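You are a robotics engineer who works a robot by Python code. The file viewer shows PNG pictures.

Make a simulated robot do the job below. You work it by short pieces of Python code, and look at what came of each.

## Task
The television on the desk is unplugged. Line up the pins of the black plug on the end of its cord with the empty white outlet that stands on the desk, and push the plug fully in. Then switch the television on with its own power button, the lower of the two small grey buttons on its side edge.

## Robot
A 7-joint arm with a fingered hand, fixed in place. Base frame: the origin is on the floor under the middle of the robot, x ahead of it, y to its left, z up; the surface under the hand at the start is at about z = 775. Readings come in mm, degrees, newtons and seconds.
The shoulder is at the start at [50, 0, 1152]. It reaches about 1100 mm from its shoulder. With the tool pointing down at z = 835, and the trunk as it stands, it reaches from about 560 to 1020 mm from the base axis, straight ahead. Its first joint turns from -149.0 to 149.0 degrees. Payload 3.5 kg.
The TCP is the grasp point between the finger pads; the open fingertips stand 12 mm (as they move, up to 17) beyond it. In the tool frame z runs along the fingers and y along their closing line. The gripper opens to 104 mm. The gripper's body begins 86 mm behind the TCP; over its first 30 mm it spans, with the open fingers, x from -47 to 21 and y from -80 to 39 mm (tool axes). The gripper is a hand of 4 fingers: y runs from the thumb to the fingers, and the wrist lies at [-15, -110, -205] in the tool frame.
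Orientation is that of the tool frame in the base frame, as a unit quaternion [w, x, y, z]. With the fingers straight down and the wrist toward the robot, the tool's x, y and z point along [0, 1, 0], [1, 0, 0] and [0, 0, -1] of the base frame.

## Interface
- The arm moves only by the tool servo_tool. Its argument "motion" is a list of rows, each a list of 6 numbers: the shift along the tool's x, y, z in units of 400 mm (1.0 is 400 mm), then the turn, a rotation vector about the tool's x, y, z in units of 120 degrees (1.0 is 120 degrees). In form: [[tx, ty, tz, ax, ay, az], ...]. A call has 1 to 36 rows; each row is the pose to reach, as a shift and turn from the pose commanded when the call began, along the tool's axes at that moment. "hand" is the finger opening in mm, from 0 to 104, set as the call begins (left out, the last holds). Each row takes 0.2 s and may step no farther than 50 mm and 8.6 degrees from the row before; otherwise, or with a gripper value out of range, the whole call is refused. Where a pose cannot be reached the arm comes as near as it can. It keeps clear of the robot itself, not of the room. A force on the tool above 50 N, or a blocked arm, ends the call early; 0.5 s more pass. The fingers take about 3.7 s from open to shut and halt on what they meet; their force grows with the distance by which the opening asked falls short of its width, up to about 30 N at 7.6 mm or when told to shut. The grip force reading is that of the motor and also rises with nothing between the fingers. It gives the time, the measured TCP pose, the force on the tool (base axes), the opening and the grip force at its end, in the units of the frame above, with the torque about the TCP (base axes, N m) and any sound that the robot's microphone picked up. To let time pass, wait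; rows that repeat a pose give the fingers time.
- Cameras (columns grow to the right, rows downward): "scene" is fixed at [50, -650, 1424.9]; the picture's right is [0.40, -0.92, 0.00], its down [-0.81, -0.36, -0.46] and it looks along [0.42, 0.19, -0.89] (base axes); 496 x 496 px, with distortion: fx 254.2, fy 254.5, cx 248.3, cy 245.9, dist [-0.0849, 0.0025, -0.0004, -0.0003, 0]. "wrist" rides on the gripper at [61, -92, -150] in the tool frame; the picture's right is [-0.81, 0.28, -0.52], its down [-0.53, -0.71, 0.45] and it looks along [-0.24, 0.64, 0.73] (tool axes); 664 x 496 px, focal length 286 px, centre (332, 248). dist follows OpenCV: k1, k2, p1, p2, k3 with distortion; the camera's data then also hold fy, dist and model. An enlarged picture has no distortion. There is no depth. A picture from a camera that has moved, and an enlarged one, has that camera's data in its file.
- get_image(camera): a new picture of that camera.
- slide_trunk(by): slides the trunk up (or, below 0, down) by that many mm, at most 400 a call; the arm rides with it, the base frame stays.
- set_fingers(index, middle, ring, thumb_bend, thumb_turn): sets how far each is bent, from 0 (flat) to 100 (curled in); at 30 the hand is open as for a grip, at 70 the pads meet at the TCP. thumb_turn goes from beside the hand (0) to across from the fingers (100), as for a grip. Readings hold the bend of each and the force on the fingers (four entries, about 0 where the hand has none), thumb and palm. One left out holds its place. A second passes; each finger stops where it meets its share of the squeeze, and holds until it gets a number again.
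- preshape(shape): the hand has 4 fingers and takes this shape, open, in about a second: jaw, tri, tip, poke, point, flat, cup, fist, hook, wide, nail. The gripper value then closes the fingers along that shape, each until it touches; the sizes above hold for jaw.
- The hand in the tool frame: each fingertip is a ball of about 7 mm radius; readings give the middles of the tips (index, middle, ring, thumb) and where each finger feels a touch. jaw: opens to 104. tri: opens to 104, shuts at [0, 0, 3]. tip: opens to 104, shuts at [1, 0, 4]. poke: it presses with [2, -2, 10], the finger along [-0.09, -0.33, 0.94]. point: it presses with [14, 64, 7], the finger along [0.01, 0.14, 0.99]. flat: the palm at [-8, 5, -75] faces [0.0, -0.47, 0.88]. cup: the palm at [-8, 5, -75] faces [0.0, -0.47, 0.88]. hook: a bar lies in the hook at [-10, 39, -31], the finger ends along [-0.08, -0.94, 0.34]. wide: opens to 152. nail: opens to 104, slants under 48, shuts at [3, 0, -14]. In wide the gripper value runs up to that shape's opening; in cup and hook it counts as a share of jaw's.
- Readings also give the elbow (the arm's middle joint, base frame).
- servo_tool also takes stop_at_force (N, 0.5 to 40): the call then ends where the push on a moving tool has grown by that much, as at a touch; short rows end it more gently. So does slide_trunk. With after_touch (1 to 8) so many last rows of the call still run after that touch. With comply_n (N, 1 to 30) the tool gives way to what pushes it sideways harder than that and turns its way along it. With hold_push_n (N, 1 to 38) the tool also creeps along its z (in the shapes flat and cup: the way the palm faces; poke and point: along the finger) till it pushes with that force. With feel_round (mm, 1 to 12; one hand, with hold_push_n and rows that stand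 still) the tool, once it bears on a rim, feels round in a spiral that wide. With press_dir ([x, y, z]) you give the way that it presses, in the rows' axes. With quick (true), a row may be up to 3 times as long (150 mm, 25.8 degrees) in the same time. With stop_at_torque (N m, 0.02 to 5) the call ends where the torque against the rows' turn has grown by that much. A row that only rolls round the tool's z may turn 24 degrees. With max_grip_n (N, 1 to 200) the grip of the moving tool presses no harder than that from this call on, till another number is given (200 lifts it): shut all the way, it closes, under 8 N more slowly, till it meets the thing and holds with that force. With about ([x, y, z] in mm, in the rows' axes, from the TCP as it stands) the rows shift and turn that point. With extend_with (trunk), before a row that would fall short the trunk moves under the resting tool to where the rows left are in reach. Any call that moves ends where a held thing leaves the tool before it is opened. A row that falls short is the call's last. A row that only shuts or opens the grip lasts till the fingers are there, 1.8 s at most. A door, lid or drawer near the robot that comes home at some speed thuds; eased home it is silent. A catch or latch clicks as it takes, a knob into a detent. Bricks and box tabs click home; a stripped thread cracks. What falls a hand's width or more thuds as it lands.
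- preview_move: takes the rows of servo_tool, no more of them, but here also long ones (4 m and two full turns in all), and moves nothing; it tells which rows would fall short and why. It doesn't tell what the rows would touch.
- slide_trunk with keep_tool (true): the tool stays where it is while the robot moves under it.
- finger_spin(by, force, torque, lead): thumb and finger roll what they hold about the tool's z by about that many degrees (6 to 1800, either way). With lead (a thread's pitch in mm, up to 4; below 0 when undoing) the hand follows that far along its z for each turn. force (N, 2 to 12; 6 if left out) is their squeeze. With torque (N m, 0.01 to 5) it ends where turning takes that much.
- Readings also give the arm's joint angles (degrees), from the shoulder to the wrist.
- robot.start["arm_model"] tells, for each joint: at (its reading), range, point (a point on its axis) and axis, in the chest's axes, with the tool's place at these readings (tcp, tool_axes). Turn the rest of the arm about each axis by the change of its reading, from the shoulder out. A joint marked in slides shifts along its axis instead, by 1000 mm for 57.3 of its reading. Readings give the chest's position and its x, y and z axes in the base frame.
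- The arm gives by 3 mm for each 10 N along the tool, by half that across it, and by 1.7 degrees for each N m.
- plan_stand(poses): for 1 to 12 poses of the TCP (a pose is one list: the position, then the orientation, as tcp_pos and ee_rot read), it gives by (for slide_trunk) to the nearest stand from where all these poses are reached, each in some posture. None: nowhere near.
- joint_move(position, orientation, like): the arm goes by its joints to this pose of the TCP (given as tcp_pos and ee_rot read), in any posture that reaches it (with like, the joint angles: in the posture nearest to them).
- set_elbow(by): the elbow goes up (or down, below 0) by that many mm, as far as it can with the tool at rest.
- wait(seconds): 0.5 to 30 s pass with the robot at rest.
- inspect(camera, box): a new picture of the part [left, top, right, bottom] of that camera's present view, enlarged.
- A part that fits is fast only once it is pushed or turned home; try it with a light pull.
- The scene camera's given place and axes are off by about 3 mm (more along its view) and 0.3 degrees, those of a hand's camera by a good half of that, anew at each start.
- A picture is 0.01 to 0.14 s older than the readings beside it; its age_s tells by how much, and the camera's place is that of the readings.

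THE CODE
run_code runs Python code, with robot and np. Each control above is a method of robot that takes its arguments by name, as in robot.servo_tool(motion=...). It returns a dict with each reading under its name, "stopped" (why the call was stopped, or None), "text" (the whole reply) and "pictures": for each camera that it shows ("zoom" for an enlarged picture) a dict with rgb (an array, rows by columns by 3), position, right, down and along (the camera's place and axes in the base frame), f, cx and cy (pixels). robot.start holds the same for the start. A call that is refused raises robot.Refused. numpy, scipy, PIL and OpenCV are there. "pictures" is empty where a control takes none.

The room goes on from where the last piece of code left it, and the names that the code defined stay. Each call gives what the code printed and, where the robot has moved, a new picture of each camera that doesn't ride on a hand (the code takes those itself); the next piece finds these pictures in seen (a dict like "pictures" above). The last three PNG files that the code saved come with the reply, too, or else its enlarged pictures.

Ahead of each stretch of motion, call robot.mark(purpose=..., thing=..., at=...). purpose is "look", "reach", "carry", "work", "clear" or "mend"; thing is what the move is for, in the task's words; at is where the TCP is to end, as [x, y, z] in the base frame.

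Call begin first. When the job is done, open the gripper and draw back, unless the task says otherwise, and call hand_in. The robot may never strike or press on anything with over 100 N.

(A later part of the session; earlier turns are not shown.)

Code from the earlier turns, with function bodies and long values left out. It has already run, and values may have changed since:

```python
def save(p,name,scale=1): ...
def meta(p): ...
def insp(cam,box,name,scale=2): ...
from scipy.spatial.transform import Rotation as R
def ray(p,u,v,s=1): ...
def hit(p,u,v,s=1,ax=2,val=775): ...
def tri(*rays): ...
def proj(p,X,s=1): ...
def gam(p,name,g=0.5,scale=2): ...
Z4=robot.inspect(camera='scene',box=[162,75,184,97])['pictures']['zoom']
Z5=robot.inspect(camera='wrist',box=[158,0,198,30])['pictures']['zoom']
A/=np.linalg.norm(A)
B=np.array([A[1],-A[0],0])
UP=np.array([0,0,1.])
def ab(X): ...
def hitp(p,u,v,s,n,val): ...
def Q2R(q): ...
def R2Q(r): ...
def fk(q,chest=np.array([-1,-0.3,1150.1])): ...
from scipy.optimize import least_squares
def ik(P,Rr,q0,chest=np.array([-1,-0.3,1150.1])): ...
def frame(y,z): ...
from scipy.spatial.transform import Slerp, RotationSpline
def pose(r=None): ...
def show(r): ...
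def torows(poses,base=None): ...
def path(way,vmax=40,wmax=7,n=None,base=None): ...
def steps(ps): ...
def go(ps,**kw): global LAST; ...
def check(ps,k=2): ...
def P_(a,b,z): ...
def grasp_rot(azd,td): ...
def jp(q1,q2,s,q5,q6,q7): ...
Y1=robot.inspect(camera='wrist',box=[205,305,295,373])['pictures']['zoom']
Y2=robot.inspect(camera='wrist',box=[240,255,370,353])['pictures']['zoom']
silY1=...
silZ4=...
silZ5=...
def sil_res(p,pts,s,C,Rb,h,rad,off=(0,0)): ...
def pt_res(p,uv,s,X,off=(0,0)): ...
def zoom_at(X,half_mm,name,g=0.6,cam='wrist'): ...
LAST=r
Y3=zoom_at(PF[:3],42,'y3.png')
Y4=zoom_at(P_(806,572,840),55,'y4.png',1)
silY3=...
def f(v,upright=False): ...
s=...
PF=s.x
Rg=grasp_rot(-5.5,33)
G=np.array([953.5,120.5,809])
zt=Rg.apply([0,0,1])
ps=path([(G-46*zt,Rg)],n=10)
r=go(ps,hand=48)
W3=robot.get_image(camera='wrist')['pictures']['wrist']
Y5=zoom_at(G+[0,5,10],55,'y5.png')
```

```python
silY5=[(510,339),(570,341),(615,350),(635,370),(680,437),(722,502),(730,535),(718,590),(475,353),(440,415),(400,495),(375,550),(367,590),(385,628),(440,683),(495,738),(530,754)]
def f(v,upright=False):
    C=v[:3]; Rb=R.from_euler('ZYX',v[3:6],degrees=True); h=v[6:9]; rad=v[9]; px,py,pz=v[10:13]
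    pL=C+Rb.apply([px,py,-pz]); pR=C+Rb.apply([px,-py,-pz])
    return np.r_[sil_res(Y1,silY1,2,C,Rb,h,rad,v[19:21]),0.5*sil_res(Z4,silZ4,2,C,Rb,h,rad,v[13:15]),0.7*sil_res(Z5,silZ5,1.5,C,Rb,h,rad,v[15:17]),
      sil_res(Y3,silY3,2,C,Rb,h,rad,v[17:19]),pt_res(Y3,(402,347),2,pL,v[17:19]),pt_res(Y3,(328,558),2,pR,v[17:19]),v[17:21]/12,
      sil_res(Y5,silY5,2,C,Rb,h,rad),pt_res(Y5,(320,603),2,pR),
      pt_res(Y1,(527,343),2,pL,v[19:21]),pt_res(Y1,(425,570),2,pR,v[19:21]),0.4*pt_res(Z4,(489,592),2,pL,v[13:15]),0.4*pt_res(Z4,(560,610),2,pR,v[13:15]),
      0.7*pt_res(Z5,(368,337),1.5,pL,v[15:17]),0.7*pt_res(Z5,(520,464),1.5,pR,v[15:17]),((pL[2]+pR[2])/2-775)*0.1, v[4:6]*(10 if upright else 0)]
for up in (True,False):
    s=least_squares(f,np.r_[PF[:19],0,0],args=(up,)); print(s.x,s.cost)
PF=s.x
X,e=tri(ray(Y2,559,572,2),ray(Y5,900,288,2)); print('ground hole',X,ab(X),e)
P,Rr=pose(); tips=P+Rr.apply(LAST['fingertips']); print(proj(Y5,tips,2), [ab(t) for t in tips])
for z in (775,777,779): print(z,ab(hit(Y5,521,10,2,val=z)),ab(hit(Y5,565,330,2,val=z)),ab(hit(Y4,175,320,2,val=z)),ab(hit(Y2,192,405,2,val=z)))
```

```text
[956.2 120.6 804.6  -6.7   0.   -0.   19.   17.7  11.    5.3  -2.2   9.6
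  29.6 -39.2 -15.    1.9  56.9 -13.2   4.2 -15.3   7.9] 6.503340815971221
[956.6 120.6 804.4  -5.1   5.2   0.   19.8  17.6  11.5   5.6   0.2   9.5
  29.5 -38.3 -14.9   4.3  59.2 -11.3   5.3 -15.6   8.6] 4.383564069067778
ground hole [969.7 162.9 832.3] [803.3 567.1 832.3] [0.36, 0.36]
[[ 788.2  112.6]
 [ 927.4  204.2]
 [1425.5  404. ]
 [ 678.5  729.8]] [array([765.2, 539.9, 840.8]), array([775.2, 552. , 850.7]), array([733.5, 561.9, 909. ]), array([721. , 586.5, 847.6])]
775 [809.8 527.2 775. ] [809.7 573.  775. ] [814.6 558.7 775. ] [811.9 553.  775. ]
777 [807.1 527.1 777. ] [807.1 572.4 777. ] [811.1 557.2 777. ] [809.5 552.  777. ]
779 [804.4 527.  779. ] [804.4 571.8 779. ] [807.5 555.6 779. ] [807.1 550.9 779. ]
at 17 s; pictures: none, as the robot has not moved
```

```python
Rg=grasp_rot(-5.3,30); zt=Rg.apply([0,0,1])
G=np.array([956.3,121.3,807.6])
ps=path([(G-4.1*zt,Rg)],n=8)
r=go(ps,stop_at_force=4)
Y6=zoom_at(G+[0,5,0],50,'y6.png')
P,Rr=pose(); tips=P+Rr.apply(LAST['fingertips']); Rb=R.from_euler('ZYX',PF[3:6],degrees=True); print(Rb.inv().apply(tips-PF[:3]))
```

```text
{'stopped': "stopped in row 6: the force on the tool changed by as much as was asked; the commanded pose now lies on the row's line, as far along as the tool got", 'time': 19.1, 'tcp_pos': [945.5, 120.9, 823.9], 'ee_rot': [0.267, 0.046, 0.963, -0.011], 'force': [-1.7, -1.7, -1.6], 'moment': [-0.03, -0.02, 0.07], 'grip_width': 47.0, 'grasp_force': 0.2, 'shape': 'tri', 'bend': [51.0, 52.0, 95.0, 51.0, 100.0], 'finger forces': [0.0, 3.1, 0.1, 0.0, 0.1, 0.1], 'fingertips': [[9.5, 31.3, 4.0], [-7.5, 30.9, 4.2], [-24.9, -7.4, -54.8], [-0.5, -32.5, 2.8]], 'touch': [None, [-12.0, 48.2, -5.6], None, None], 'joint angles': [-1.4, 85.1, 11.3, 11.3, 40.7, -57.6, -107.8], "joints allow a turn about the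 tool's z of": [60.0, -50.0], 'chest position': [-0.3, 0.3, 1075.3], 'stopped in row 6': "the force on the tool changed by as much as was asked; the commanded pose now lies on the row's line, as far along as the tool got"}
[[-17.9  30.7   9.7]
 [ -4.1  30.2  19.6]
 [-25.1  -8.2  77.3]
 [-10.9 -33.2  16.3]]
at 19 s; pictures: scene, y6.png
```

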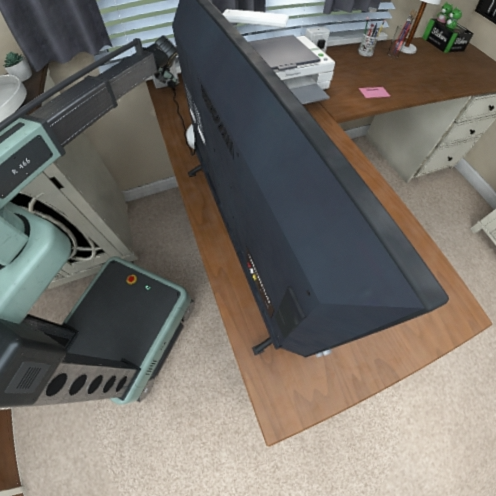

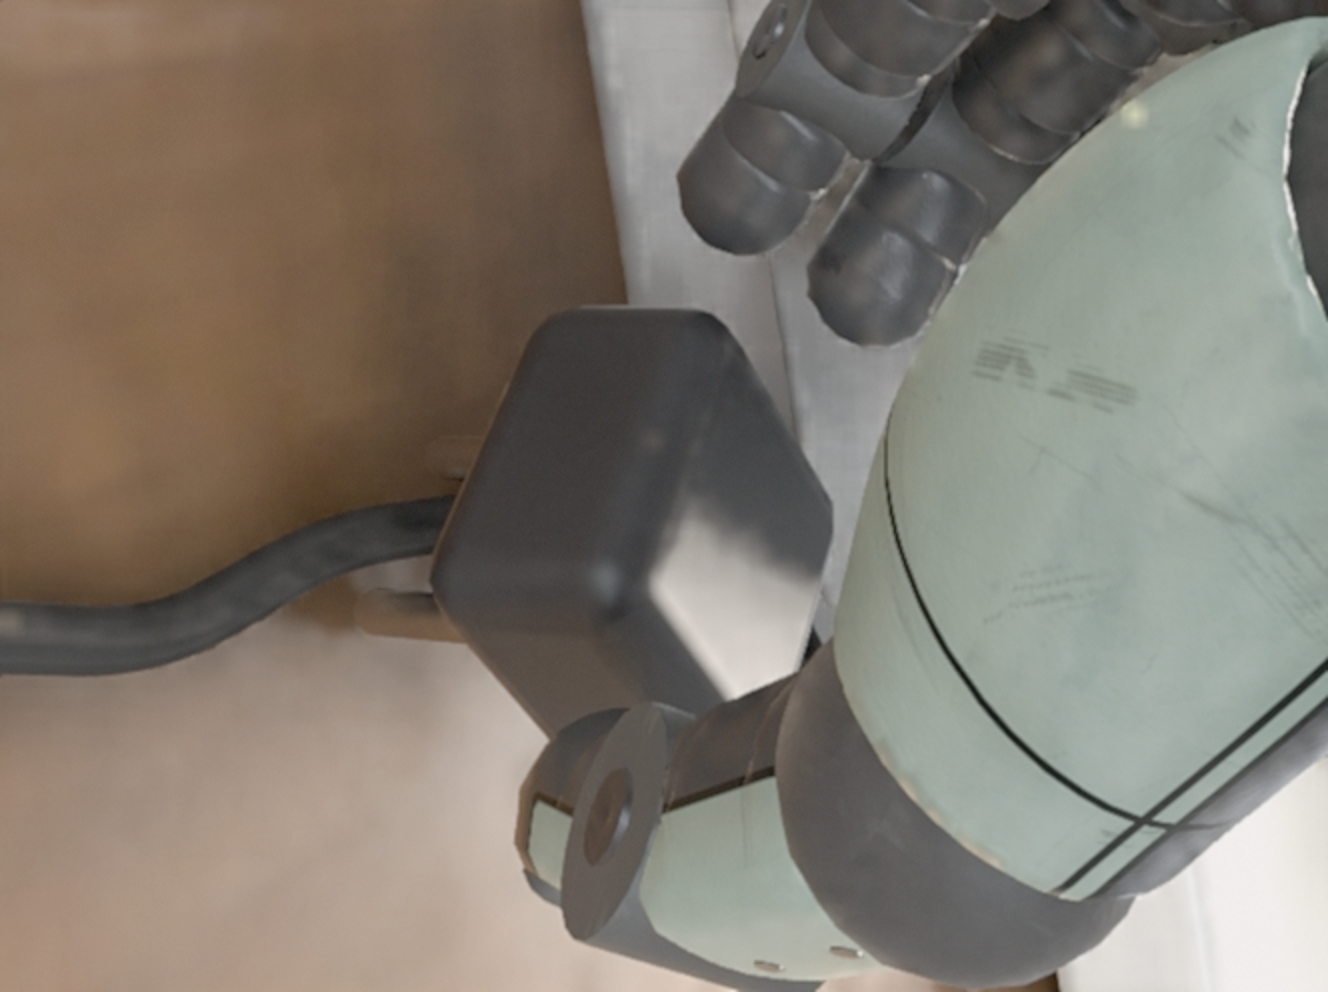

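```python
print('plate touch',ab(P+Rr.apply(LAST['touch'][1])))
Rg=grasp_rot(-4.5,31.5)
Gp=PF[:3]+Rb.apply([-5.7,-4.1,3.6])
ps=path([(Gp-4.1*Rg.apply([0,0,1]),Rg)],n=6); print(ps[-1][0])
r=go(ps,stop_at_force=6)
Y7=zoom_at(G+[0,5,0],50,'y7.png')
P,Rr=pose(); tips=P+Rr.apply(LAST['fingertips']); print(Rb.inv().apply(tips-PF[:3]))
```

```text
plate touch [798.3 554.7 835. ]
[948.7 117.2 812. ]
{'stopped': None, 'time': 20.7, 'tcp_pos': [946.5, 117.4, 813.2], 'ee_rot': [0.271, 0.038, 0.962, -0.011], 'force': [-3.0, -2.6, 1.1], 'moment': [0.09, -0.03, 0.17], 'grip_width': 48.5, 'grasp_force': 0.1, 'shape': 'tri', 'bend': [51.0, 51.0, 95.0, 51.0, 100.0], 'finger forces': [0.0, 3.9, 0.0, 0.0, 0.1, 0.0], 'fingertips': [[9.5, 31.3, 4.0], [-8.9, 32.5, 4.0], [-24.9, -7.4, -54.8], [-0.5, -32.5, 2.8]], 'touch': [None, [-12.2, 50.8, -5.9], None, None], 'joint angles': [-1.0, 84.2, 11.4, 11.4, 41.5, -57.5, -110.0], "joints allow a turn about the tool's z of": [60.0, -50.0], 'chest position': [-0.6, 0.3, 1075.4]}
[[-16.   27.2  -1.1]
 [ -1.3  28.5   9.9]
 [-23.2 -11.5  66.7]
 [ -8.1 -36.6   6. ]]
at 21 s; pictures: scene, y7.png
```

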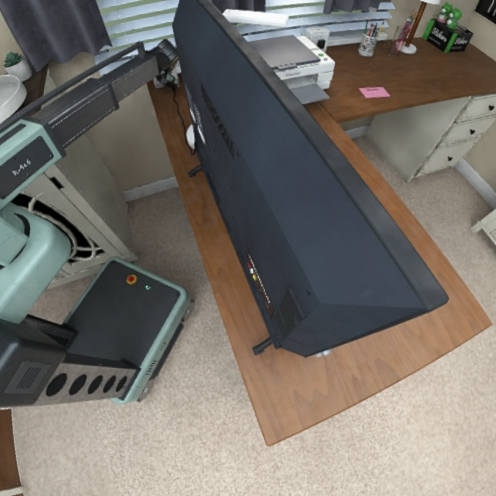

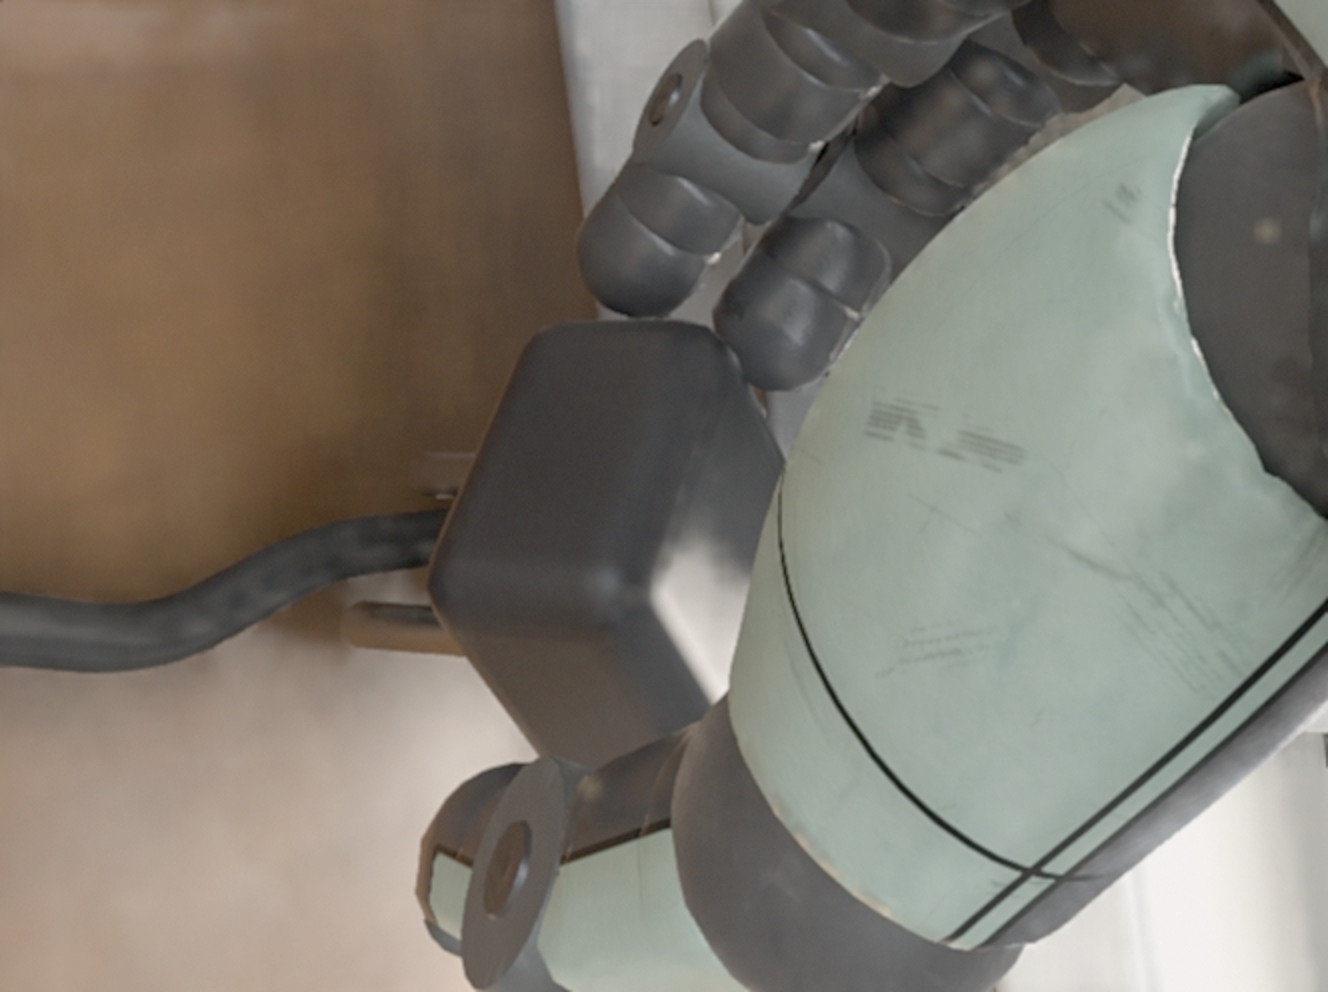

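```python
print(proj(Y7,tips,2))
offs=[]
for i,uv in ((0,(640,255)),(1,(777,328))):
    o,d=ray(Y7,*uv,2); e=tips[i]-(o+d*((tips[i]-o)@d)); offs.append(e); print(e, Rr.inv().apply(e))
silY7=[(560,322),(620,319),(690,322),(722,342),(755,405),(778,450),(530,340),(490,420),(450,505),(429,570),(432,600),(480,675),(535,752)]
print(sil_res(Y7,silY7,2,PF[:3],Rb,PF[6:9],PF[9]))
s=least_squares(lambda v: np.r_[sil_res(Y7,silY7,2,v[:3],Rb,PF[6:9],PF[9]),(v-PF[:3])*0.1],PF[:3]); print(s.x,s.fun)
Ct=s.x+np.mean(offs,0); print(Ct); print(Rb.inv().apply(tips-Ct))
print('plate touch',ab(P+Rr.apply(LAST['touch'][1])))
```

```text
[[ 642.1  244.7]
 [ 784.6  326.2]
 [1269.9  539.6]
 [ 528.   861.8]]
[-0.6  0.9  0.3] [ 0.4  0.9 -0.6]
[0.2 0.3 0.7] [-0.5  0.4 -0.5]
[-0.9 -0.6 -0.3  0.6  0.6  0.5 -1.3 -0.9 -0.5 -0.6 -0.   0.2  0.1]
[955.6 118.9 806.4] [-0.2  0.1 -0.   0.2  0.1 -0.  -0.3  0.   0.5  0.  -0.   0.1 -0.1 -0.1
 -0.2  0.2]
[955.4 119.5 806.9]
[[-14.7  28.3  -3.4]
 [ -0.   29.7   7.6]
 [-22.  -10.3  64.3]
 [ -6.9 -35.4   3.6]]
plate touch [798.1 555.5 824.6]
at 21 s; pictures: none, as the robot has not moved
```

```python
P,Rr=pose()
r=go(path([(P+B*4.6-A*0.4,Rr)],n=3))
r=robot.set_fingers(thumb_bend=59); LAST=r; show(r)
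P,Rr=pose(); tips=P+Rr.apply(LAST['fingertips']); print(Rb.inv().apply(tips-Ct))
Y8=zoom_at(G+[0,5,0],50,'y8.png')
```

```text
{'stopped': None, 'time': 21.9, 'tcp_pos': [949.3, 114.8, 813.7], 'ee_rot': [0.27, 0.037, 0.962, -0.012], 'force': [-1.6, -0.6, 0.7], 'moment': [-0.03, -0.01, 0.05], 'grip_width': 47.5, 'grasp_force': 0.1, 'shape': 'tri', 'bend': [51.0, 51.0, 95.0, 51.0, 100.0], 'finger forces': [0.1, 2.2, 0.1, 0.0, 0.1, 0.0], 'fingertips': [[9.5, 31.3, 4.0], [-9.0, 31.0, 4.4], [-24.9, -7.4, -54.8], [-0.5, -32.5, 2.8]], 'touch': [None, [-12.8, 50.0, -5.0], None, None], 'joint angles': [-0.8, 84.3, 11.5, 11.5, 41.4, -57.7, -110.1], "joints allow a turn about the tool's z of": [60.0, -50.0], 'chest position': [-0.3, 0.4, 1075.4]}
{'stopped': None, 'time': 22.8, 'tcp_pos': [949.6, 114.4, 813.5], 'ee_rot': [0.27, 0.038, 0.962, -0.012], 'force': [-1.3, -1.1, 0.0], 'mean force': [-1.79, -0.65, 0.09], 'moment': [0.0, 0.0, 0.09], 'grip_width': 39.0, 'grasp_force': 0.7, 'shape': 'fingers', 'bend': [51.0, 52.0, 95.0, 56.0, 100.0], 'finger forces': [0.1, 1.7, 0.1, 0.1, 0.0, 0.0], 'fingertips': [[9.5, 31.3, 4.0], [-8.2, 31.1, 4.6], [-24.9, -7.4, -54.8], [1.1, -22.9, 2.7]], 'touch': [None, [-12.5, 49.4, -4.6], None, None], 'joint angles': [-0.8, 84.2, 11.5, 11.5, 41.4, -57.6, -110.0], 'chest position': [-0.3, 0.4, 1075.4]}
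[[-11.4  25.6  -2.9]
 [  3.1  25.5   7.2]
 [-18.6 -12.9  65. ]
 [ -5.  -28.5   3.4]]
at 23 s; pictures: scene, y8.png
```

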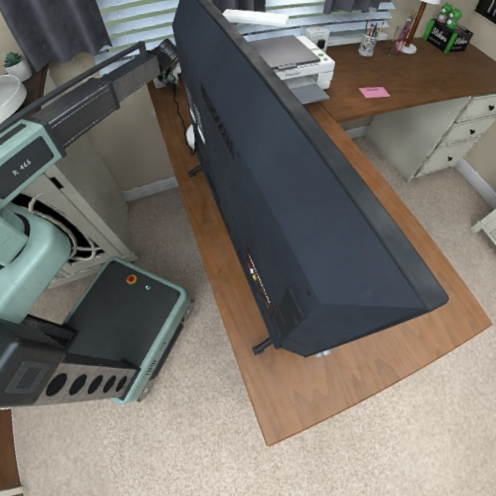

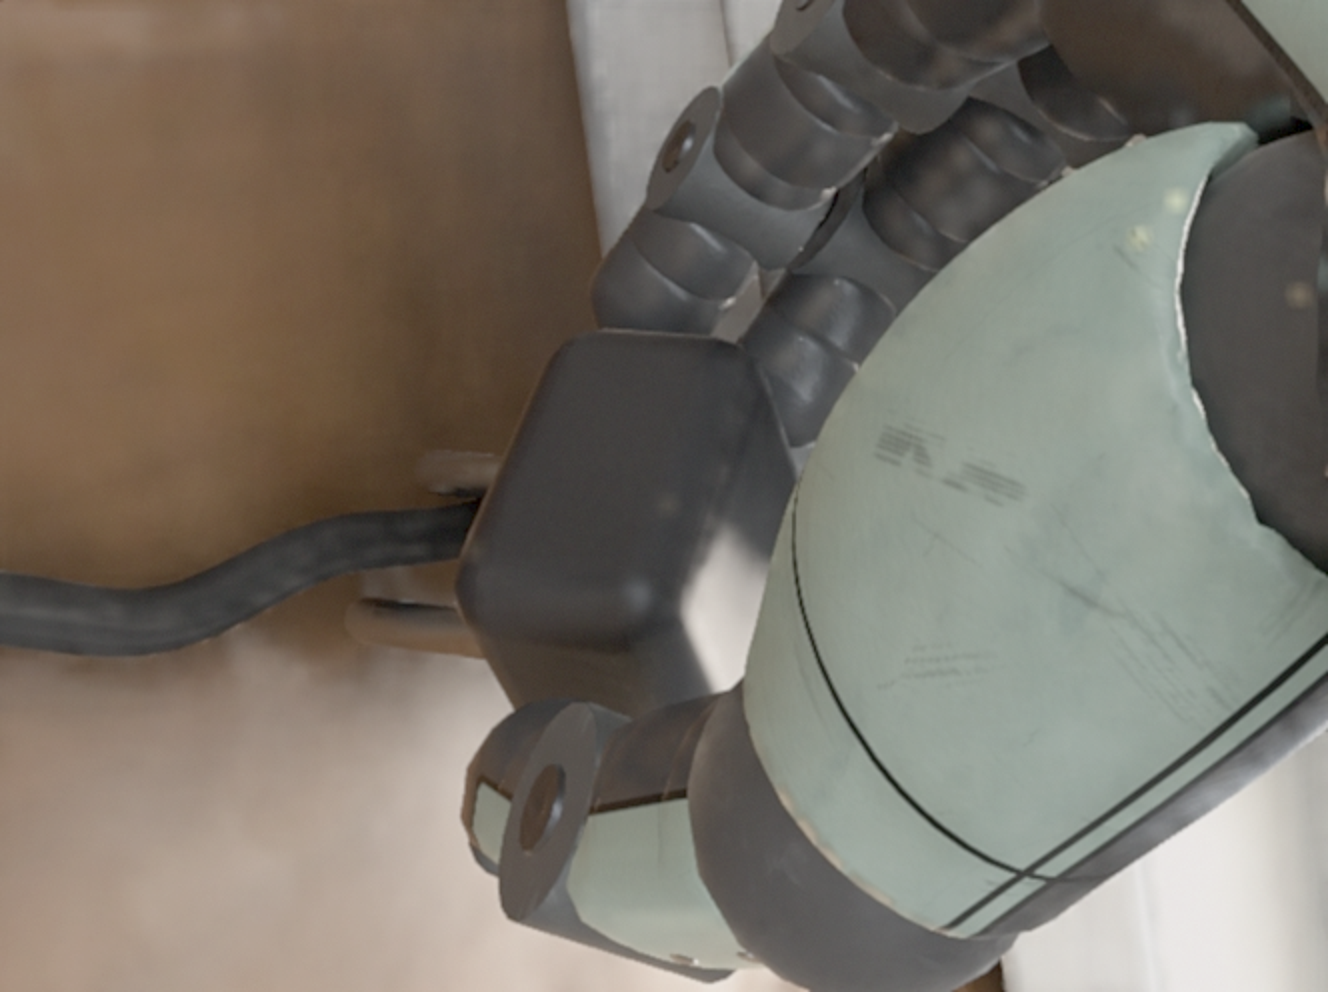

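```python
H=PF[6:9].copy(); RAD=PF[9]; PINZ=29.5
def fitplug(Y,sil,pins,C0,R0,prior=0.05):
    def f(v):
        C=v[:3]; Rb=R0*R.from_rotvec(np.radians(v[3:]))
        out=[sil_res(Y,sil,2,C,Rb,H,RAD),(C-C0)*prior,v[3:]*0.01]
        for sgn,uv in pins: out.append(pt_res(Y,uv,2,C+Rb.apply([0,9.5*sgn,-PINZ])))
        return np.concatenate(out)
    s=least_squares(f,np.r_[C0,0,0,0]); Rb=R0*R.from_rotvec(np.radians(s.x[3:])); print('cost',s.cost,s.x[:3],Rb.as_euler('ZYX',degrees=True)); return s.x[:3],Rb
silY8=[(600,329),(660,333),(725,339),(755,362),(780,430),(570,338),(540,380),(500,465),(462,555),(456,590),(480,645),(510,702)]
C8,R8=fitplug(Y8,silY8,[(1,(432,472)),(-1,(362,620))],Ct,Rb,0.15)
print(R8.inv().apply(tips-C8-[-0.2,0.6,0.5]))
C7,R7=fitplug(Y7,silY7,[(1,(428,475)),(-1,(362,624))],Ct,Rb,0.15)
Y9=zoom_at(G+[0,5,0],50,'y9.png')
```

```text
cost 0.16008592642799815 [958.2 118.9 806.9] [-5.7 10.2  0.7]
[[-13.8  25.2  -5.1]
 [ -0.2  25.4   6.2]
 [-26.4 -12.5  62.4]
 [ -7.4 -28.8   2.4]]
cost 0.23834993063880217 [956.1 119.2 806.1] [-6.   3.8  1.1]
at 23 s; pictures: y9.png
```

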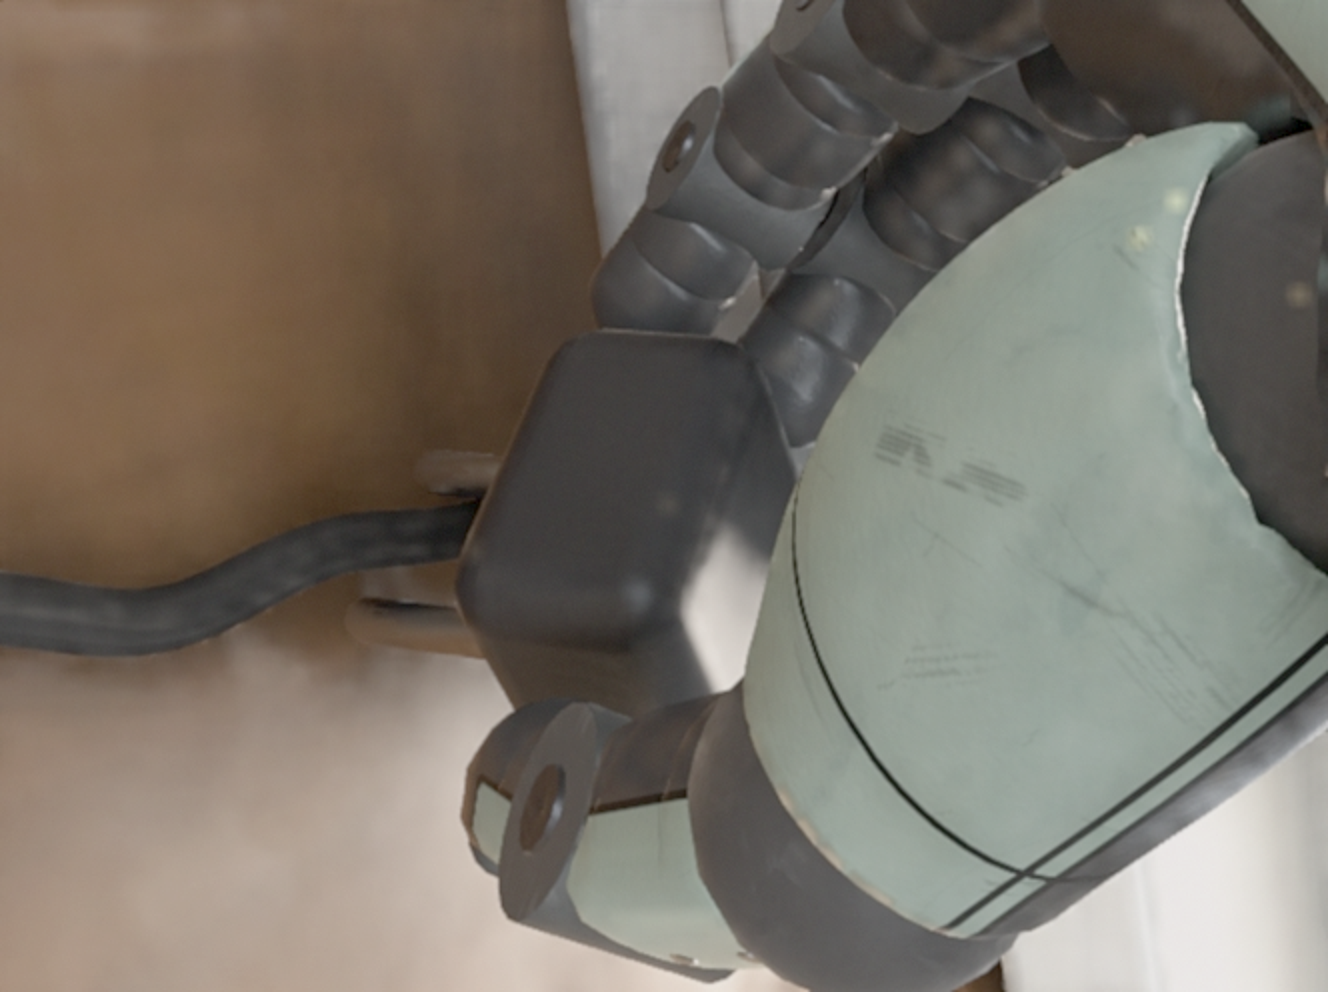

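```python
r=robot.set_fingers(index=68,middle=68,thumb_bend=70); LAST=r; show(r)
P,Rr=pose(); tips=P+Rr.apply(LAST['fingertips']); print(R8.inv().apply(tips-C8))
Y9=zoom_at(G+[0,5,0],50,'y9.png')
```

```text
{'stopped': None, 'time': 23.8, 'tcp_pos': [949.3, 112.5, 814.8], 'ee_rot': [0.271, 0.04, 0.962, -0.012], 'force': [-1.9, -3.1, 3.7], 'mean force': [-1.42, -1.43, 2.31], 'moment': [0.07, -0.04, 0.01], 'grip_width': 30.8, 'grasp_force': 20.7, 'shape': 'fingers', 'bend': [48.0, 50.0, 95.0, 72.0, 100.0], 'finger forces': [9.0, 12.4, 0.0, 0.0, 19.5, 0.1], 'fingertips': [[7.6, 31.6, 7.8], [-11.6, 30.6, 7.4], [-24.9, -7.4, -54.8], [0.6, -13.9, 4.4]], 'touch': [[7.1, 27.3, 7.5], [-10.8, 25.9, 6.7], None, [1.1, -8.6, 5.0]], 'joint angles': [-0.8, 84.4, 11.5, 11.5, 41.4, -57.6, -109.8], 'chest position': [-0.8, 0.1, 1075.4]}
[[-10.5  24.2  -5. ]
 [  3.6  23.7   8.1]
 [-27.2 -13.9  64.1]
 [ -6.8 -21.1   3. ]]
at 24 s; pictures: scene, y9.png
```

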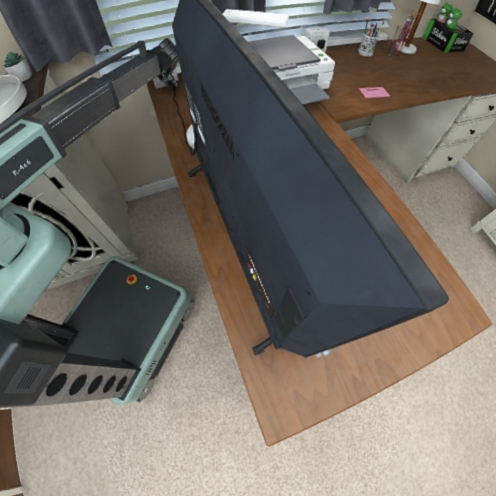

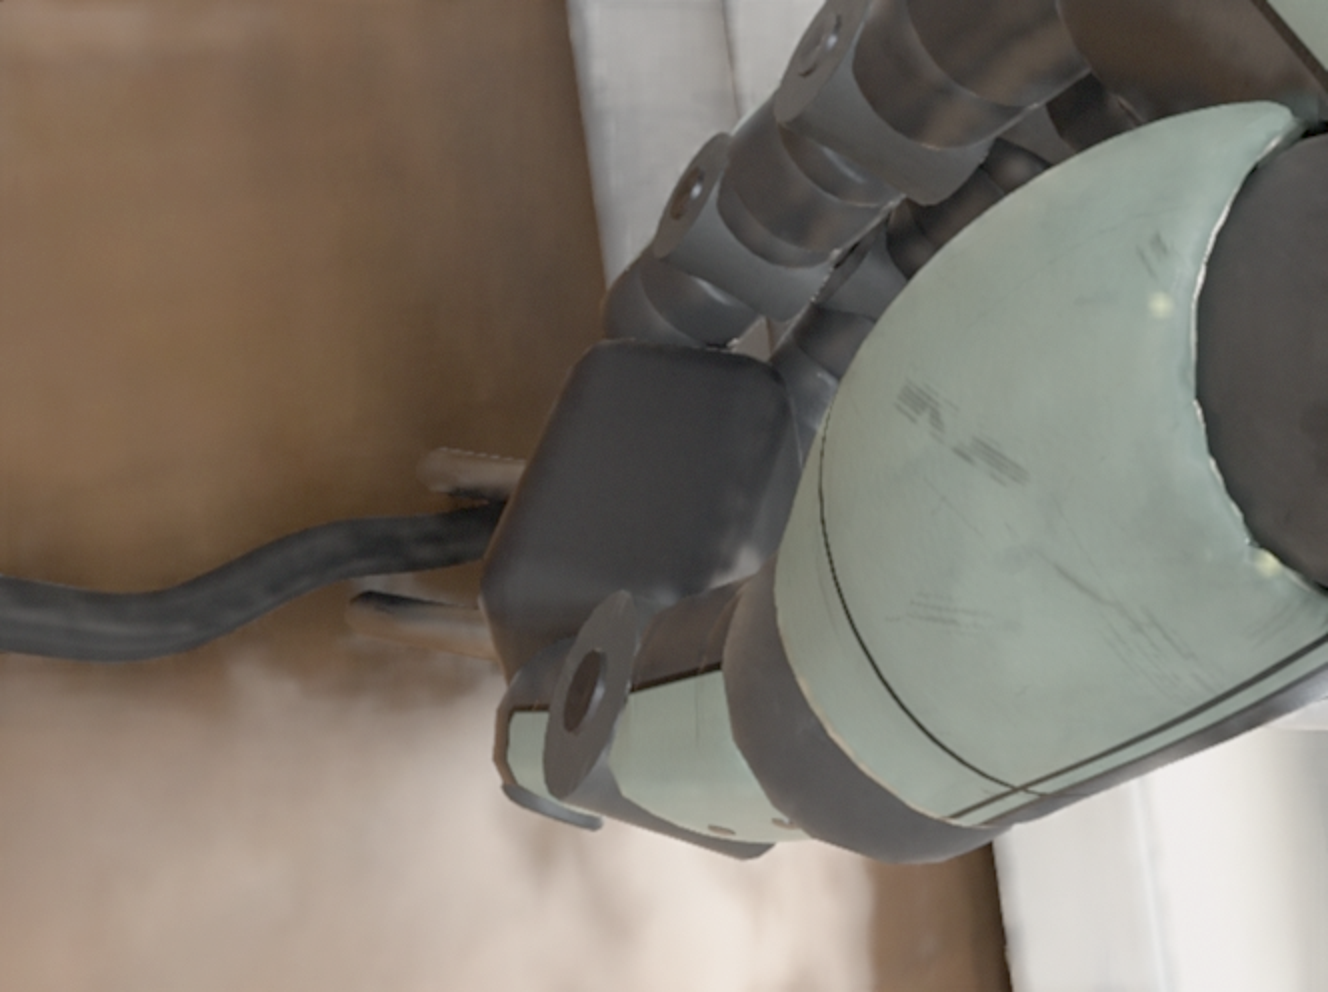

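```python
robot.mark(purpose='carry',thing='black plug',at=[float(v) for v in P_(745,563,845)])
P,Rr=pose()
r=go(path([(P-A*8+UP*20,Rr),(P-A*45+UP*62,Rr)],n=8))
P,Rr=pose()
Y10=zoom_at(P+Rr.apply([0,8,15]),50,'y10.png')
W4=robot.get_image(camera='wrist')['pictures']['wrist']; save(W4,'w4.png',1.5)
Z8=insp('scene',[135,45,200,110],'z8.png')
```

```text
{'stopped': None, 'time': 26.0, 'tcp_pos': [918.6, 81.3, 875.5], 'ee_rot': [0.271, 0.039, 0.962, -0.013], 'force': [0.4, -0.1, -0.6], 'moment': [0.01, -0.01, 0.02], 'grip_width': 30.7, 'grasp_force': 18.2, 'shape': 'fingers', 'bend': [47.0, 48.0, 95.0, 73.0, 100.0], 'finger forces': [10.1, 8.4, 0.0, 0.1, 18.1, 0.0], 'fingertips': [[7.3, 31.8, 7.3], [-11.3, 33.0, 8.5], [-24.9, -7.4, -54.8], [-0.9, -12.5, 5.4]], 'touch': [[7.1, 28.0, 6.5], [-10.8, 29.6, 6.9], None, [0.2, -8.0, 5.3]], 'joint angles': [1.6, 88.7, 10.5, 10.5, 40.6, -62.4, -108.5], "joints allow a turn about the tool's z of": [60.0, -90.0], 'chest position': [-0.2, 0.4, 1075.4]}
z8.png {'position': [50.0, -650.0, 1424.9], 'right': [0.4011, -0.916, 0.0], 'down': [-0.8117, -0.3554, -0.4635], 'along': [0.4246, 0.1859, -0.8861], 'f': 1614.9, 'cx': 796.4, 'cy': 1382.9, 'age_s': 0.052} (496, 496, 3)
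at 26 s; pictures: scene, y10.png, w4.png, z8.png
```

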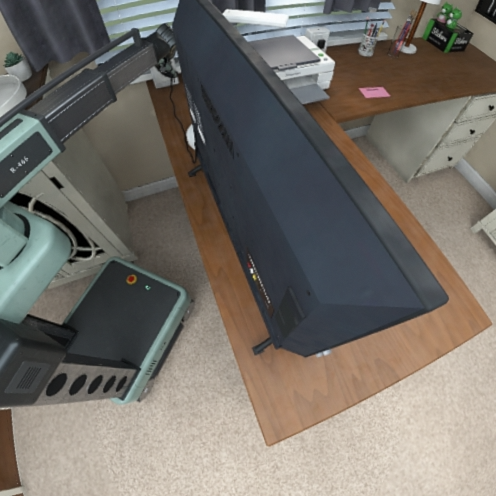

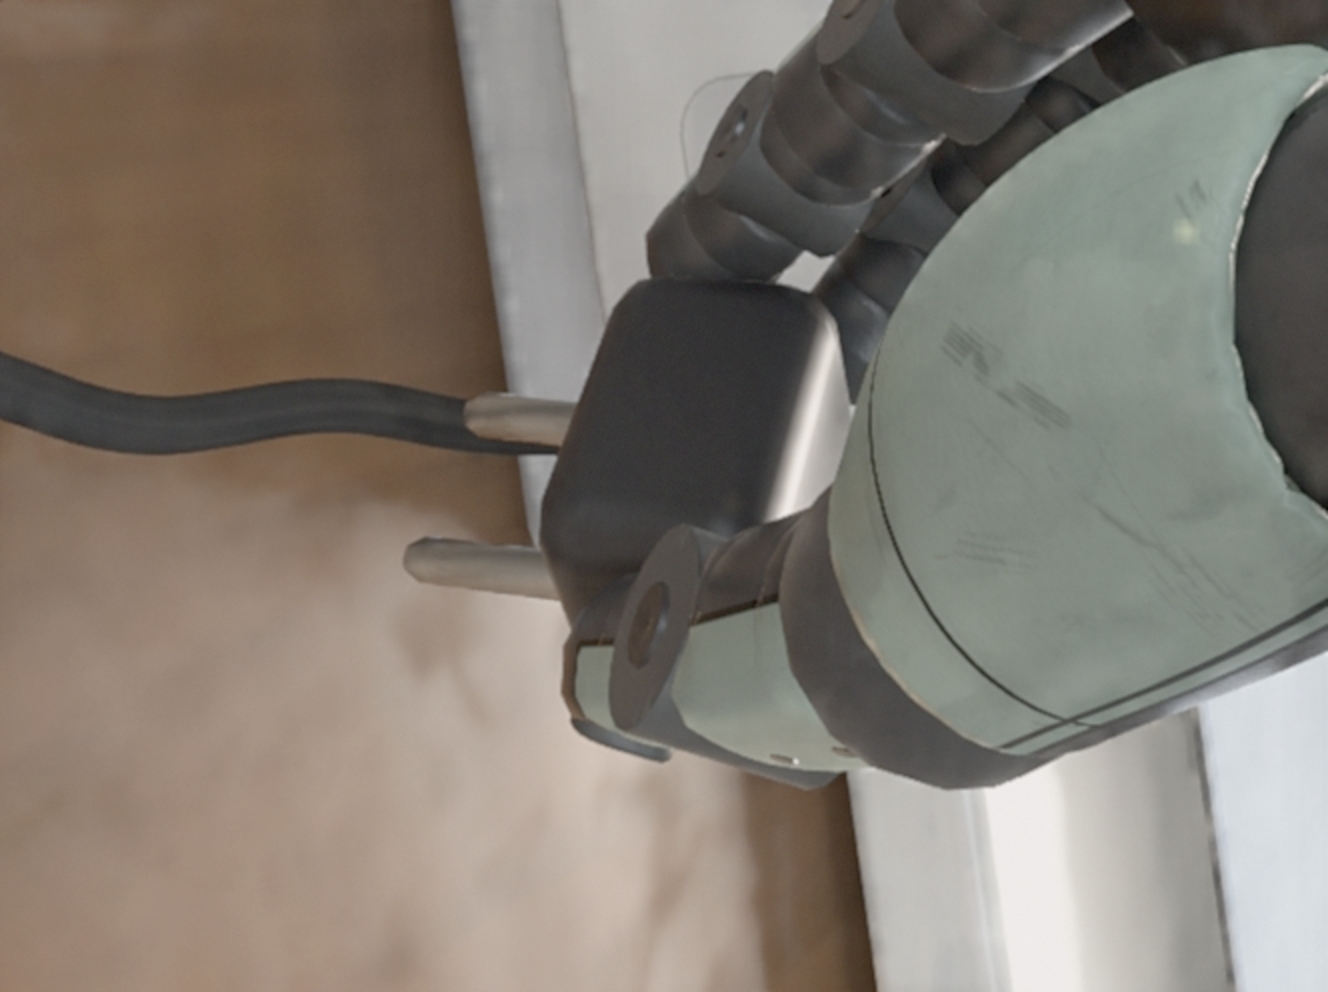

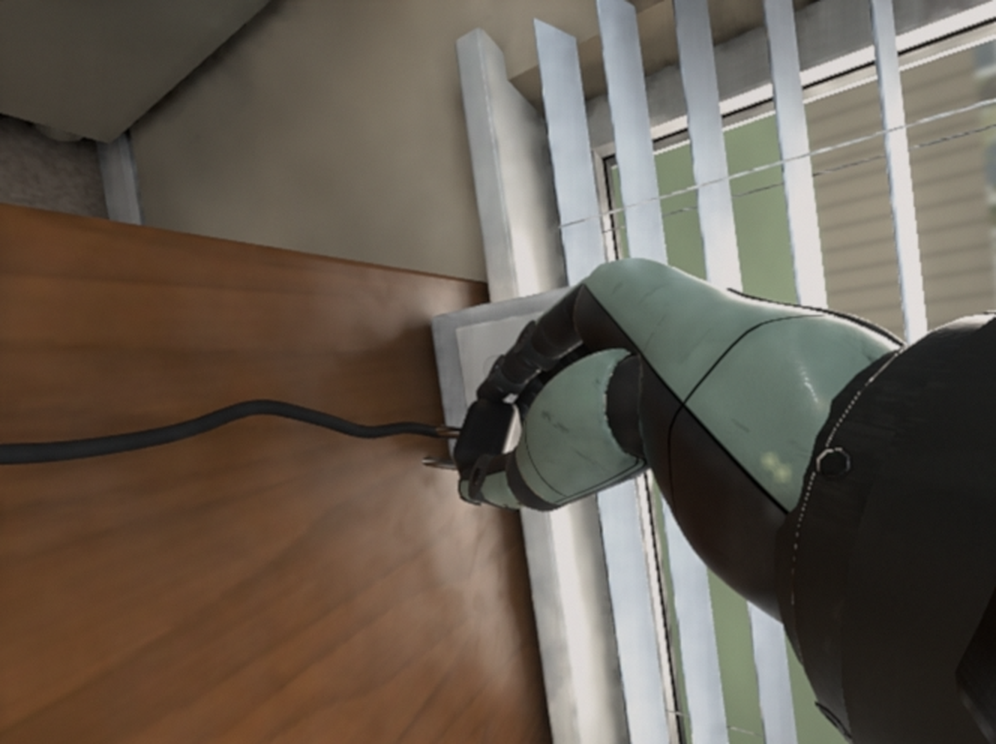

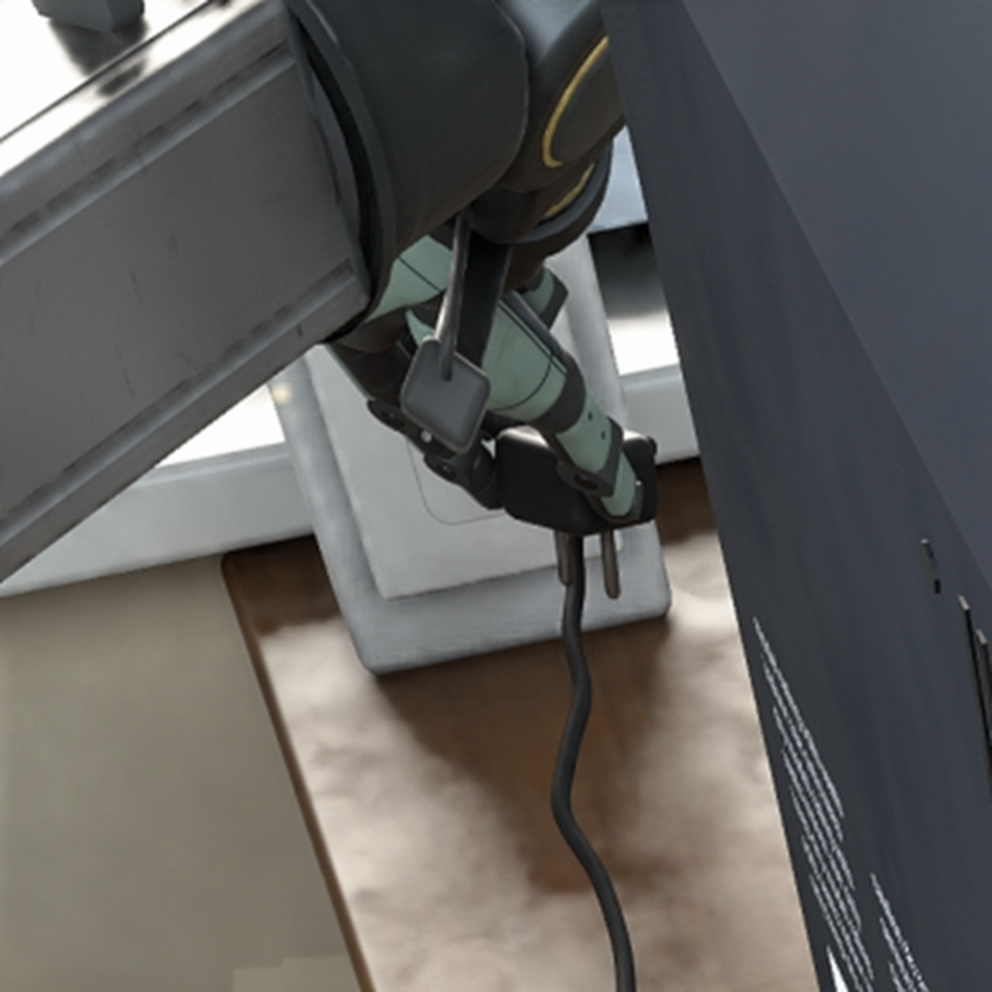

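```python
silY10=[(655,279),(720,282),(785,286),(815,297),(838,335),(849,395),(630,290),(608,322),(575,403),(550,470),(540,520),(546,562),(568,622)]
def pin_res(Y,pts,s,C,Rb,sgn,pr,L,off=(0,0)):
    out=[]; p0=C+Rb.apply([0,9.5*sgn,0]); n=Rb.apply([0,0,-1.])
    for u,v in pts:
        o,d=ray(Y,u+off[0],v+off[1],s); M=np.eye(3)-np.outer(d,d); a=M@(p0-o); b=M@n
        tt=min(L,-(a@b)/(b@b)); out.append(np.linalg.norm(a+b*tt)-pr)
    return np.array(out)
pinL10=[(570,402),(530,397),(495,392),(472,398),(464,415),(472,432),(500,440),(555,446)]
pinR10=[(535,547),(480,541),(430,537),(409,545),(402,562),(411,577),(440,586),(500,593),(550,599)]
silZ8=[(497,445),(499,480),(506,512),(540,526),(575,534),(610,530),(650,520),(657,495),(655,465),(520,427)]
P,Rr=pose(); tips=P+Rr.apply(LAST['fingertips'])
def f(v):
    C=v[:3]; Rb=R.from_euler('ZYX',v[3:6],degrees=True); tp=Rb.inv().apply(tips-C)
    return np.r_[sil_res(Y10,silY10,2,C,Rb,v[10:13],v[13]),pin_res(Y10,pinL10,2,C,Rb,1,v[6],v[7]),pin_res(Y10,pinR10,2,C,Rb,-1,v[6],v[7]),
       0.4*sil_res(Z8,silZ8,2,C,Rb,v[10:13],v[13],v[8:10]),0.4*pt_res(Z8,(567,580),2,C+Rb.apply([0,9.5,-v[7]]),v[8:10]),0.4*pt_res(Z8,(613,591),2,C+Rb.apply([0,-9.5,-v[7]]),v[8:10]),
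       0.2*((tp[0,1]+tp[1,1])/2+tp[3,1]-1),0.1*(tp[0,1]-tp[1,1]),0.7*(v[10:13]-H),0.7*(v[13]-RAD),0.5*(v[7]-29.5)]
s=least_squares(f,np.r_[P+Rr.apply([-5,10,10]),-6,15,0,2.3,29.5,0,0,H,RAD]); print(s.x,s.cost)
C=s.x[:3]; Rb=R.from_euler('ZYX',s.x[3:6],degrees=True)
print('tips in plug',Rb.inv().apply(tips-C))
Ct_tool=Rr.inv().apply(C-P); Rt_tool=Rr.inv()*Rb; print(Ct_tool,np.round(Rt_tool.as_matrix(),3).tolist())
J=s.jac; print('sd',np.round(np.sqrt(np.diag(np.linalg.inv(J.T@J)))*0.15,2).tolist())
# outlet features on the plate plane
for n,uv in dict(sl=(666,530),sr=(678,636),g=(559,572),rect_b=(465,565),rect_t=(795,595),rect_l=(610,423),rect_r=(650,734),pl_b=(335,540),pl_t=(955,540),pl_l=(600,240),pl_r=(600,885)).items(): print(n,ab(hitp(Y2,*uv,2,A,798.5)))
print('g5',ab(hitp(Y5,900,288,2,A,798.5)),'rect_b5',ab(hitp(Y5,807,290,2,A,798.5)),'rect10',ab(hitp(Y10,683,150,2,A,798.5)),ab(hitp(Y10,740,75,2,A,798.5)))
print('base edge',ab(hit(Y10,450,5,2,val=776)),ab(hit(Y10,507,385,2,val=776)),ab(hit(Y10,530,535,2,val=776)))
```

```text
[931.5  89.6 865.5  -7.1  15.5  -3.    2.4  28.9 -22.8 -14.9  19.6  17.5
  12.    5.6] 0.654858563031577
tips in plug [[-14.9  22.   -3.2]
 [ -1.4  23.3   9.7]
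 [-36.8 -20.5  61.2]
 [ -8.9 -22.3   2.5]]
[-5.2  9.3 14.8] [[-0.681, 0.0, -0.732], [-0.039, 0.999, 0.037], [0.731, 0.054, -0.68]]
sd [0.43, 0.27, 0.31, 0.45, 0.41, 0.32, 0.05, 0.19, 0.59, 0.65, 0.17, 0.13, 0.09, 0.18]
sl [798.5 558.5 850.8]
sr [798.5 571.5 850.7]
g [798.5 564.9 835.8]
rect_b [798.5 565.1 822.9]
rect_t [798.5 565.  866.5]
rect_l [798.5 545.9 845. ]
rect_r [798.5 584.2 845.5]
pl_b [798.5 563.4 804.7]
pl_t [798.5 556.8 886.8]
pl_l [798.5 524.1 846.5]
pl_r [798.5 604.7 836.2]
g5 [798.5 566.  834.4] rect_b5 [798.5 565.9 821.4] rect10 [798.5 556.9 822.5] [798.5 547.3 833.6]
base edge [809.6 529.2 776. ] [810.1 591.3 776. ] [810.5 616.1 776. ]
at 26 s; pictures: none, as the robot has not moved
```

```python
Rp_goal=R.from_matrix(np.c_[-UP,B,-A])
def tool_for(Cp,Rp):
    Rr=Rp*Rt_tool.inv(); return (np.array(Cp)-Rr.apply(Ct_tool),Rr)
def plug_now(r=None):
    P,Rr=pose(r); return P+Rr.apply(Ct_tool),Rr*Rt_tool
C0,Rp0=plug_now(); print(ab(C0))
Cg=P_(750,565.5,844)
n=28
v=np.minimum(1,np.minimum(np.arange(n)+0.7,n-np.arange(n)-0.3)/3.); u=np.cumsum(v)/v.sum()
sl=Slerp([0,1.0000001],R.concatenate([Rp0,Rp_goal]))
Cm=P_(705,575,865)
ps=[tool_for((1-x)**2*C0+2*x*(1-x)*Cm+x*x*Cg,sl(x)) for x in u]
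check(ps)
hp=np.array([[61,-92,-150],[10,55,-10],[-15,55,-10],[20,50,-50],[-45,45,-50],[0,-45,-15],[-47,-40,-100]])
for P,Rr in ps[::4]+[ps[-1]]:
    q=np.array([ab(x) for x in P+Rr.apply(hp)]); print('max a',q[:,0].max().round(),'min z',q[:,2].min().round(),'cam',q[0])
```

```text
[724.5 592.2 865.5]
28 (np.float64(3.7452880496184795), np.float64(5.571865974247963))
0 tcp ab [709.2 588.6 875.4] wrist ab [ 563.2  588.1 1057.7] [   1.6   88.7   10.4   10.4   40.9  -61.9 -107.6]
2 tcp ab [707.2 585.8 875. ] wrist ab [ 553.9  583.4 1051.1] [   1.9   88.2   10.1   10.1   43.1  -58.8 -101.7]
4 tcp ab [705.4 582.  874.2] wrist ab [ 542.8  575.1 1041.7] [  2.1  87.4   9.8   9.8  45.6 -54.3 -93.4]
6 tcp ab [704.6 578.4 873.3] wrist ab [ 534.2  564.6 1032.4] [  2.   86.6   9.4   9.4  47.4 -49.4 -84.7]
8 tcp ab [704.7 574.9 872.4] wrist ab [ 528.1  552.3 1023.5] [  1.7  85.8   9.    9.   48.4 -44.2 -75.4]
10 tcp ab [705.8 571.5 871.3] wrist ab [ 524.8  538.6 1015.2] [  1.1  85.1   8.7   8.7  48.1 -38.9 -65. ]
12 tcp ab [707.8 568.5 870.1] wrist ab [ 524.6  523.9 1007.9] [  0.3  84.4   8.4   8.4  46.1 -33.5 -53.1]
14 tcp ab [710.8 565.6 868.9] wrist ab [ 527.3  508.6 1001.7] [ -0.8  83.8   8.2   8.2  41.4 -28.4 -38.6]
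16 tcp ab [714.6 563.1 867.5] wrist ab [533.1 493.3 996.8] [ -2.1  83.4   8.    8.   32.9 -24.1 -20.3]
18 tcp ab [719.2 560.9 865.9] wrist ab [541.7 478.5 993.3] [ -3.5  83.    7.9   7.9  19.9 -21.4   2.6]
20 tcp ab [724.6 559.  864.2] wrist ab [553.  464.6 991.4] [ -5.   82.9   7.9   7.9   3.9 -20.9  28.4]
22 tcp ab [730.8 557.4 862.2] wrist ab [566.8 452.1 990.9] [ -6.6  82.9   8.    8.  -10.6 -22.9  52.8]
24 tcp ab [737.7 556.2 860. ] wrist ab [582.6 441.4 991.7] [ -8.1  83.    8.2   8.2 -20.7 -26.7  73. ]
26 tcp ab [743.2 555.5 858.3] wrist ab [595.4 435.  993.2] [ -9.2  83.2   8.4   8.4 -25.3 -30.2  85.1]
27 tcp ab [744.1 555.4 858. ] wrist ab [597.5 434.  993.5] [ -9.4  83.2   8.4   8.4 -25.8 -30.8  86.8]
every row is in reach
fingertips at the last pose, as now bent (base frame): [[949.0, 113.0, 858.0], [940.0, 104.0, 845.0], [873.0, 98.0, 880.0], [914.0, 141.0, 852.0]]
max a 756.0 min z 879.0 cam [554.9 547.7 971.4]
max a 756.0 min z 879.0 cam [555.3 519.4 964.9]
max a 753.0 min z 870.0 cam [566.5 488.9 962.9]
max a 754.0 min z 864.0 cam [587.5 464.4 967. ]
max a 752.0 min z 862.0 cam [615.3 448.8 976. ]
max a 748.0 min z 863.0 cam [646.5 444.  988. ]
max a 744.0 min z 865.0 cam [ 677.7  449.9 1000.7]
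max a 743.0 min z 857.0 cam [ 690.1  455.4 1005.6]
at 26 s; pictures: scene
```

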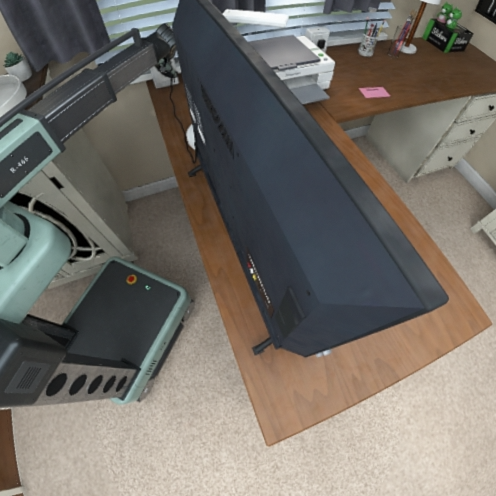

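```python
robot.mark(purpose='carry',thing='black plug',at=[float(v) for v in ps[-1][0]])
r=go(ps)
C,Rp=plug_now(); print(ab(C),np.degrees((Rp*Rp_goal.inv()).as_rotvec()))
Y11=zoom_at(C+A*25,50,'y11.png',0.8)
W5=robot.get_image(camera='wrist')['pictures']['wrist']; save(W5,'w5.png',1.5)
Z9=insp('scene',[140,50,190,100],'z9.png')
```

```text
{'stopped': None, 'time': 31.9, 'tcp_pos': [919.4, 132.4, 857.4], 'ee_rot': [-0.118, 0.865, 0.344, 0.346], 'force': [0.8, -1.1, -1.3], 'moment': [0.01, 0.01, 0.03], 'grip_width': 30.6, 'grasp_force': 18.4, 'shape': 'fingers', 'bend': [48.0, 48.0, 95.0, 73.0, 100.0], 'finger forces': [9.0, 9.0, 0.0, 0.0, 18.1, 0.1], 'fingertips': [[8.0, 31.3, 7.4], [-11.3, 33.9, 8.5], [-24.9, -7.4, -54.8], [-3.4, -11.6, 4.5]], 'touch': [[6.2, 28.2, 6.0], [-11.9, 29.1, 6.7], None, [-2.1, -6.2, 5.2]], 'joint angles': [-9.5, 83.1, 8.4, 8.4, -25.4, -31.0, 86.6], "joints allow a turn about the tool's z of": [130.0, -20.0], 'chest position': [-0.3, 0.6, 1075.4]}
[752.  563.4 843.3] [ 0.1  0.3 -0. ]
z9.png {'position': [50.0, -650.0, 1424.9], 'right': [0.4011, -0.916, 0.0], 'down': [-0.8117, -0.3554, -0.4635], 'along': [0.4246, 0.1859, -0.8861], 'f': 2089.1, 'cx': 976.2, 'cy': 1734.9, 'age_s': 0.072} (496, 496, 3)
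at 32 s; pictures: scene, y11.png, w5.png, z9.png
```

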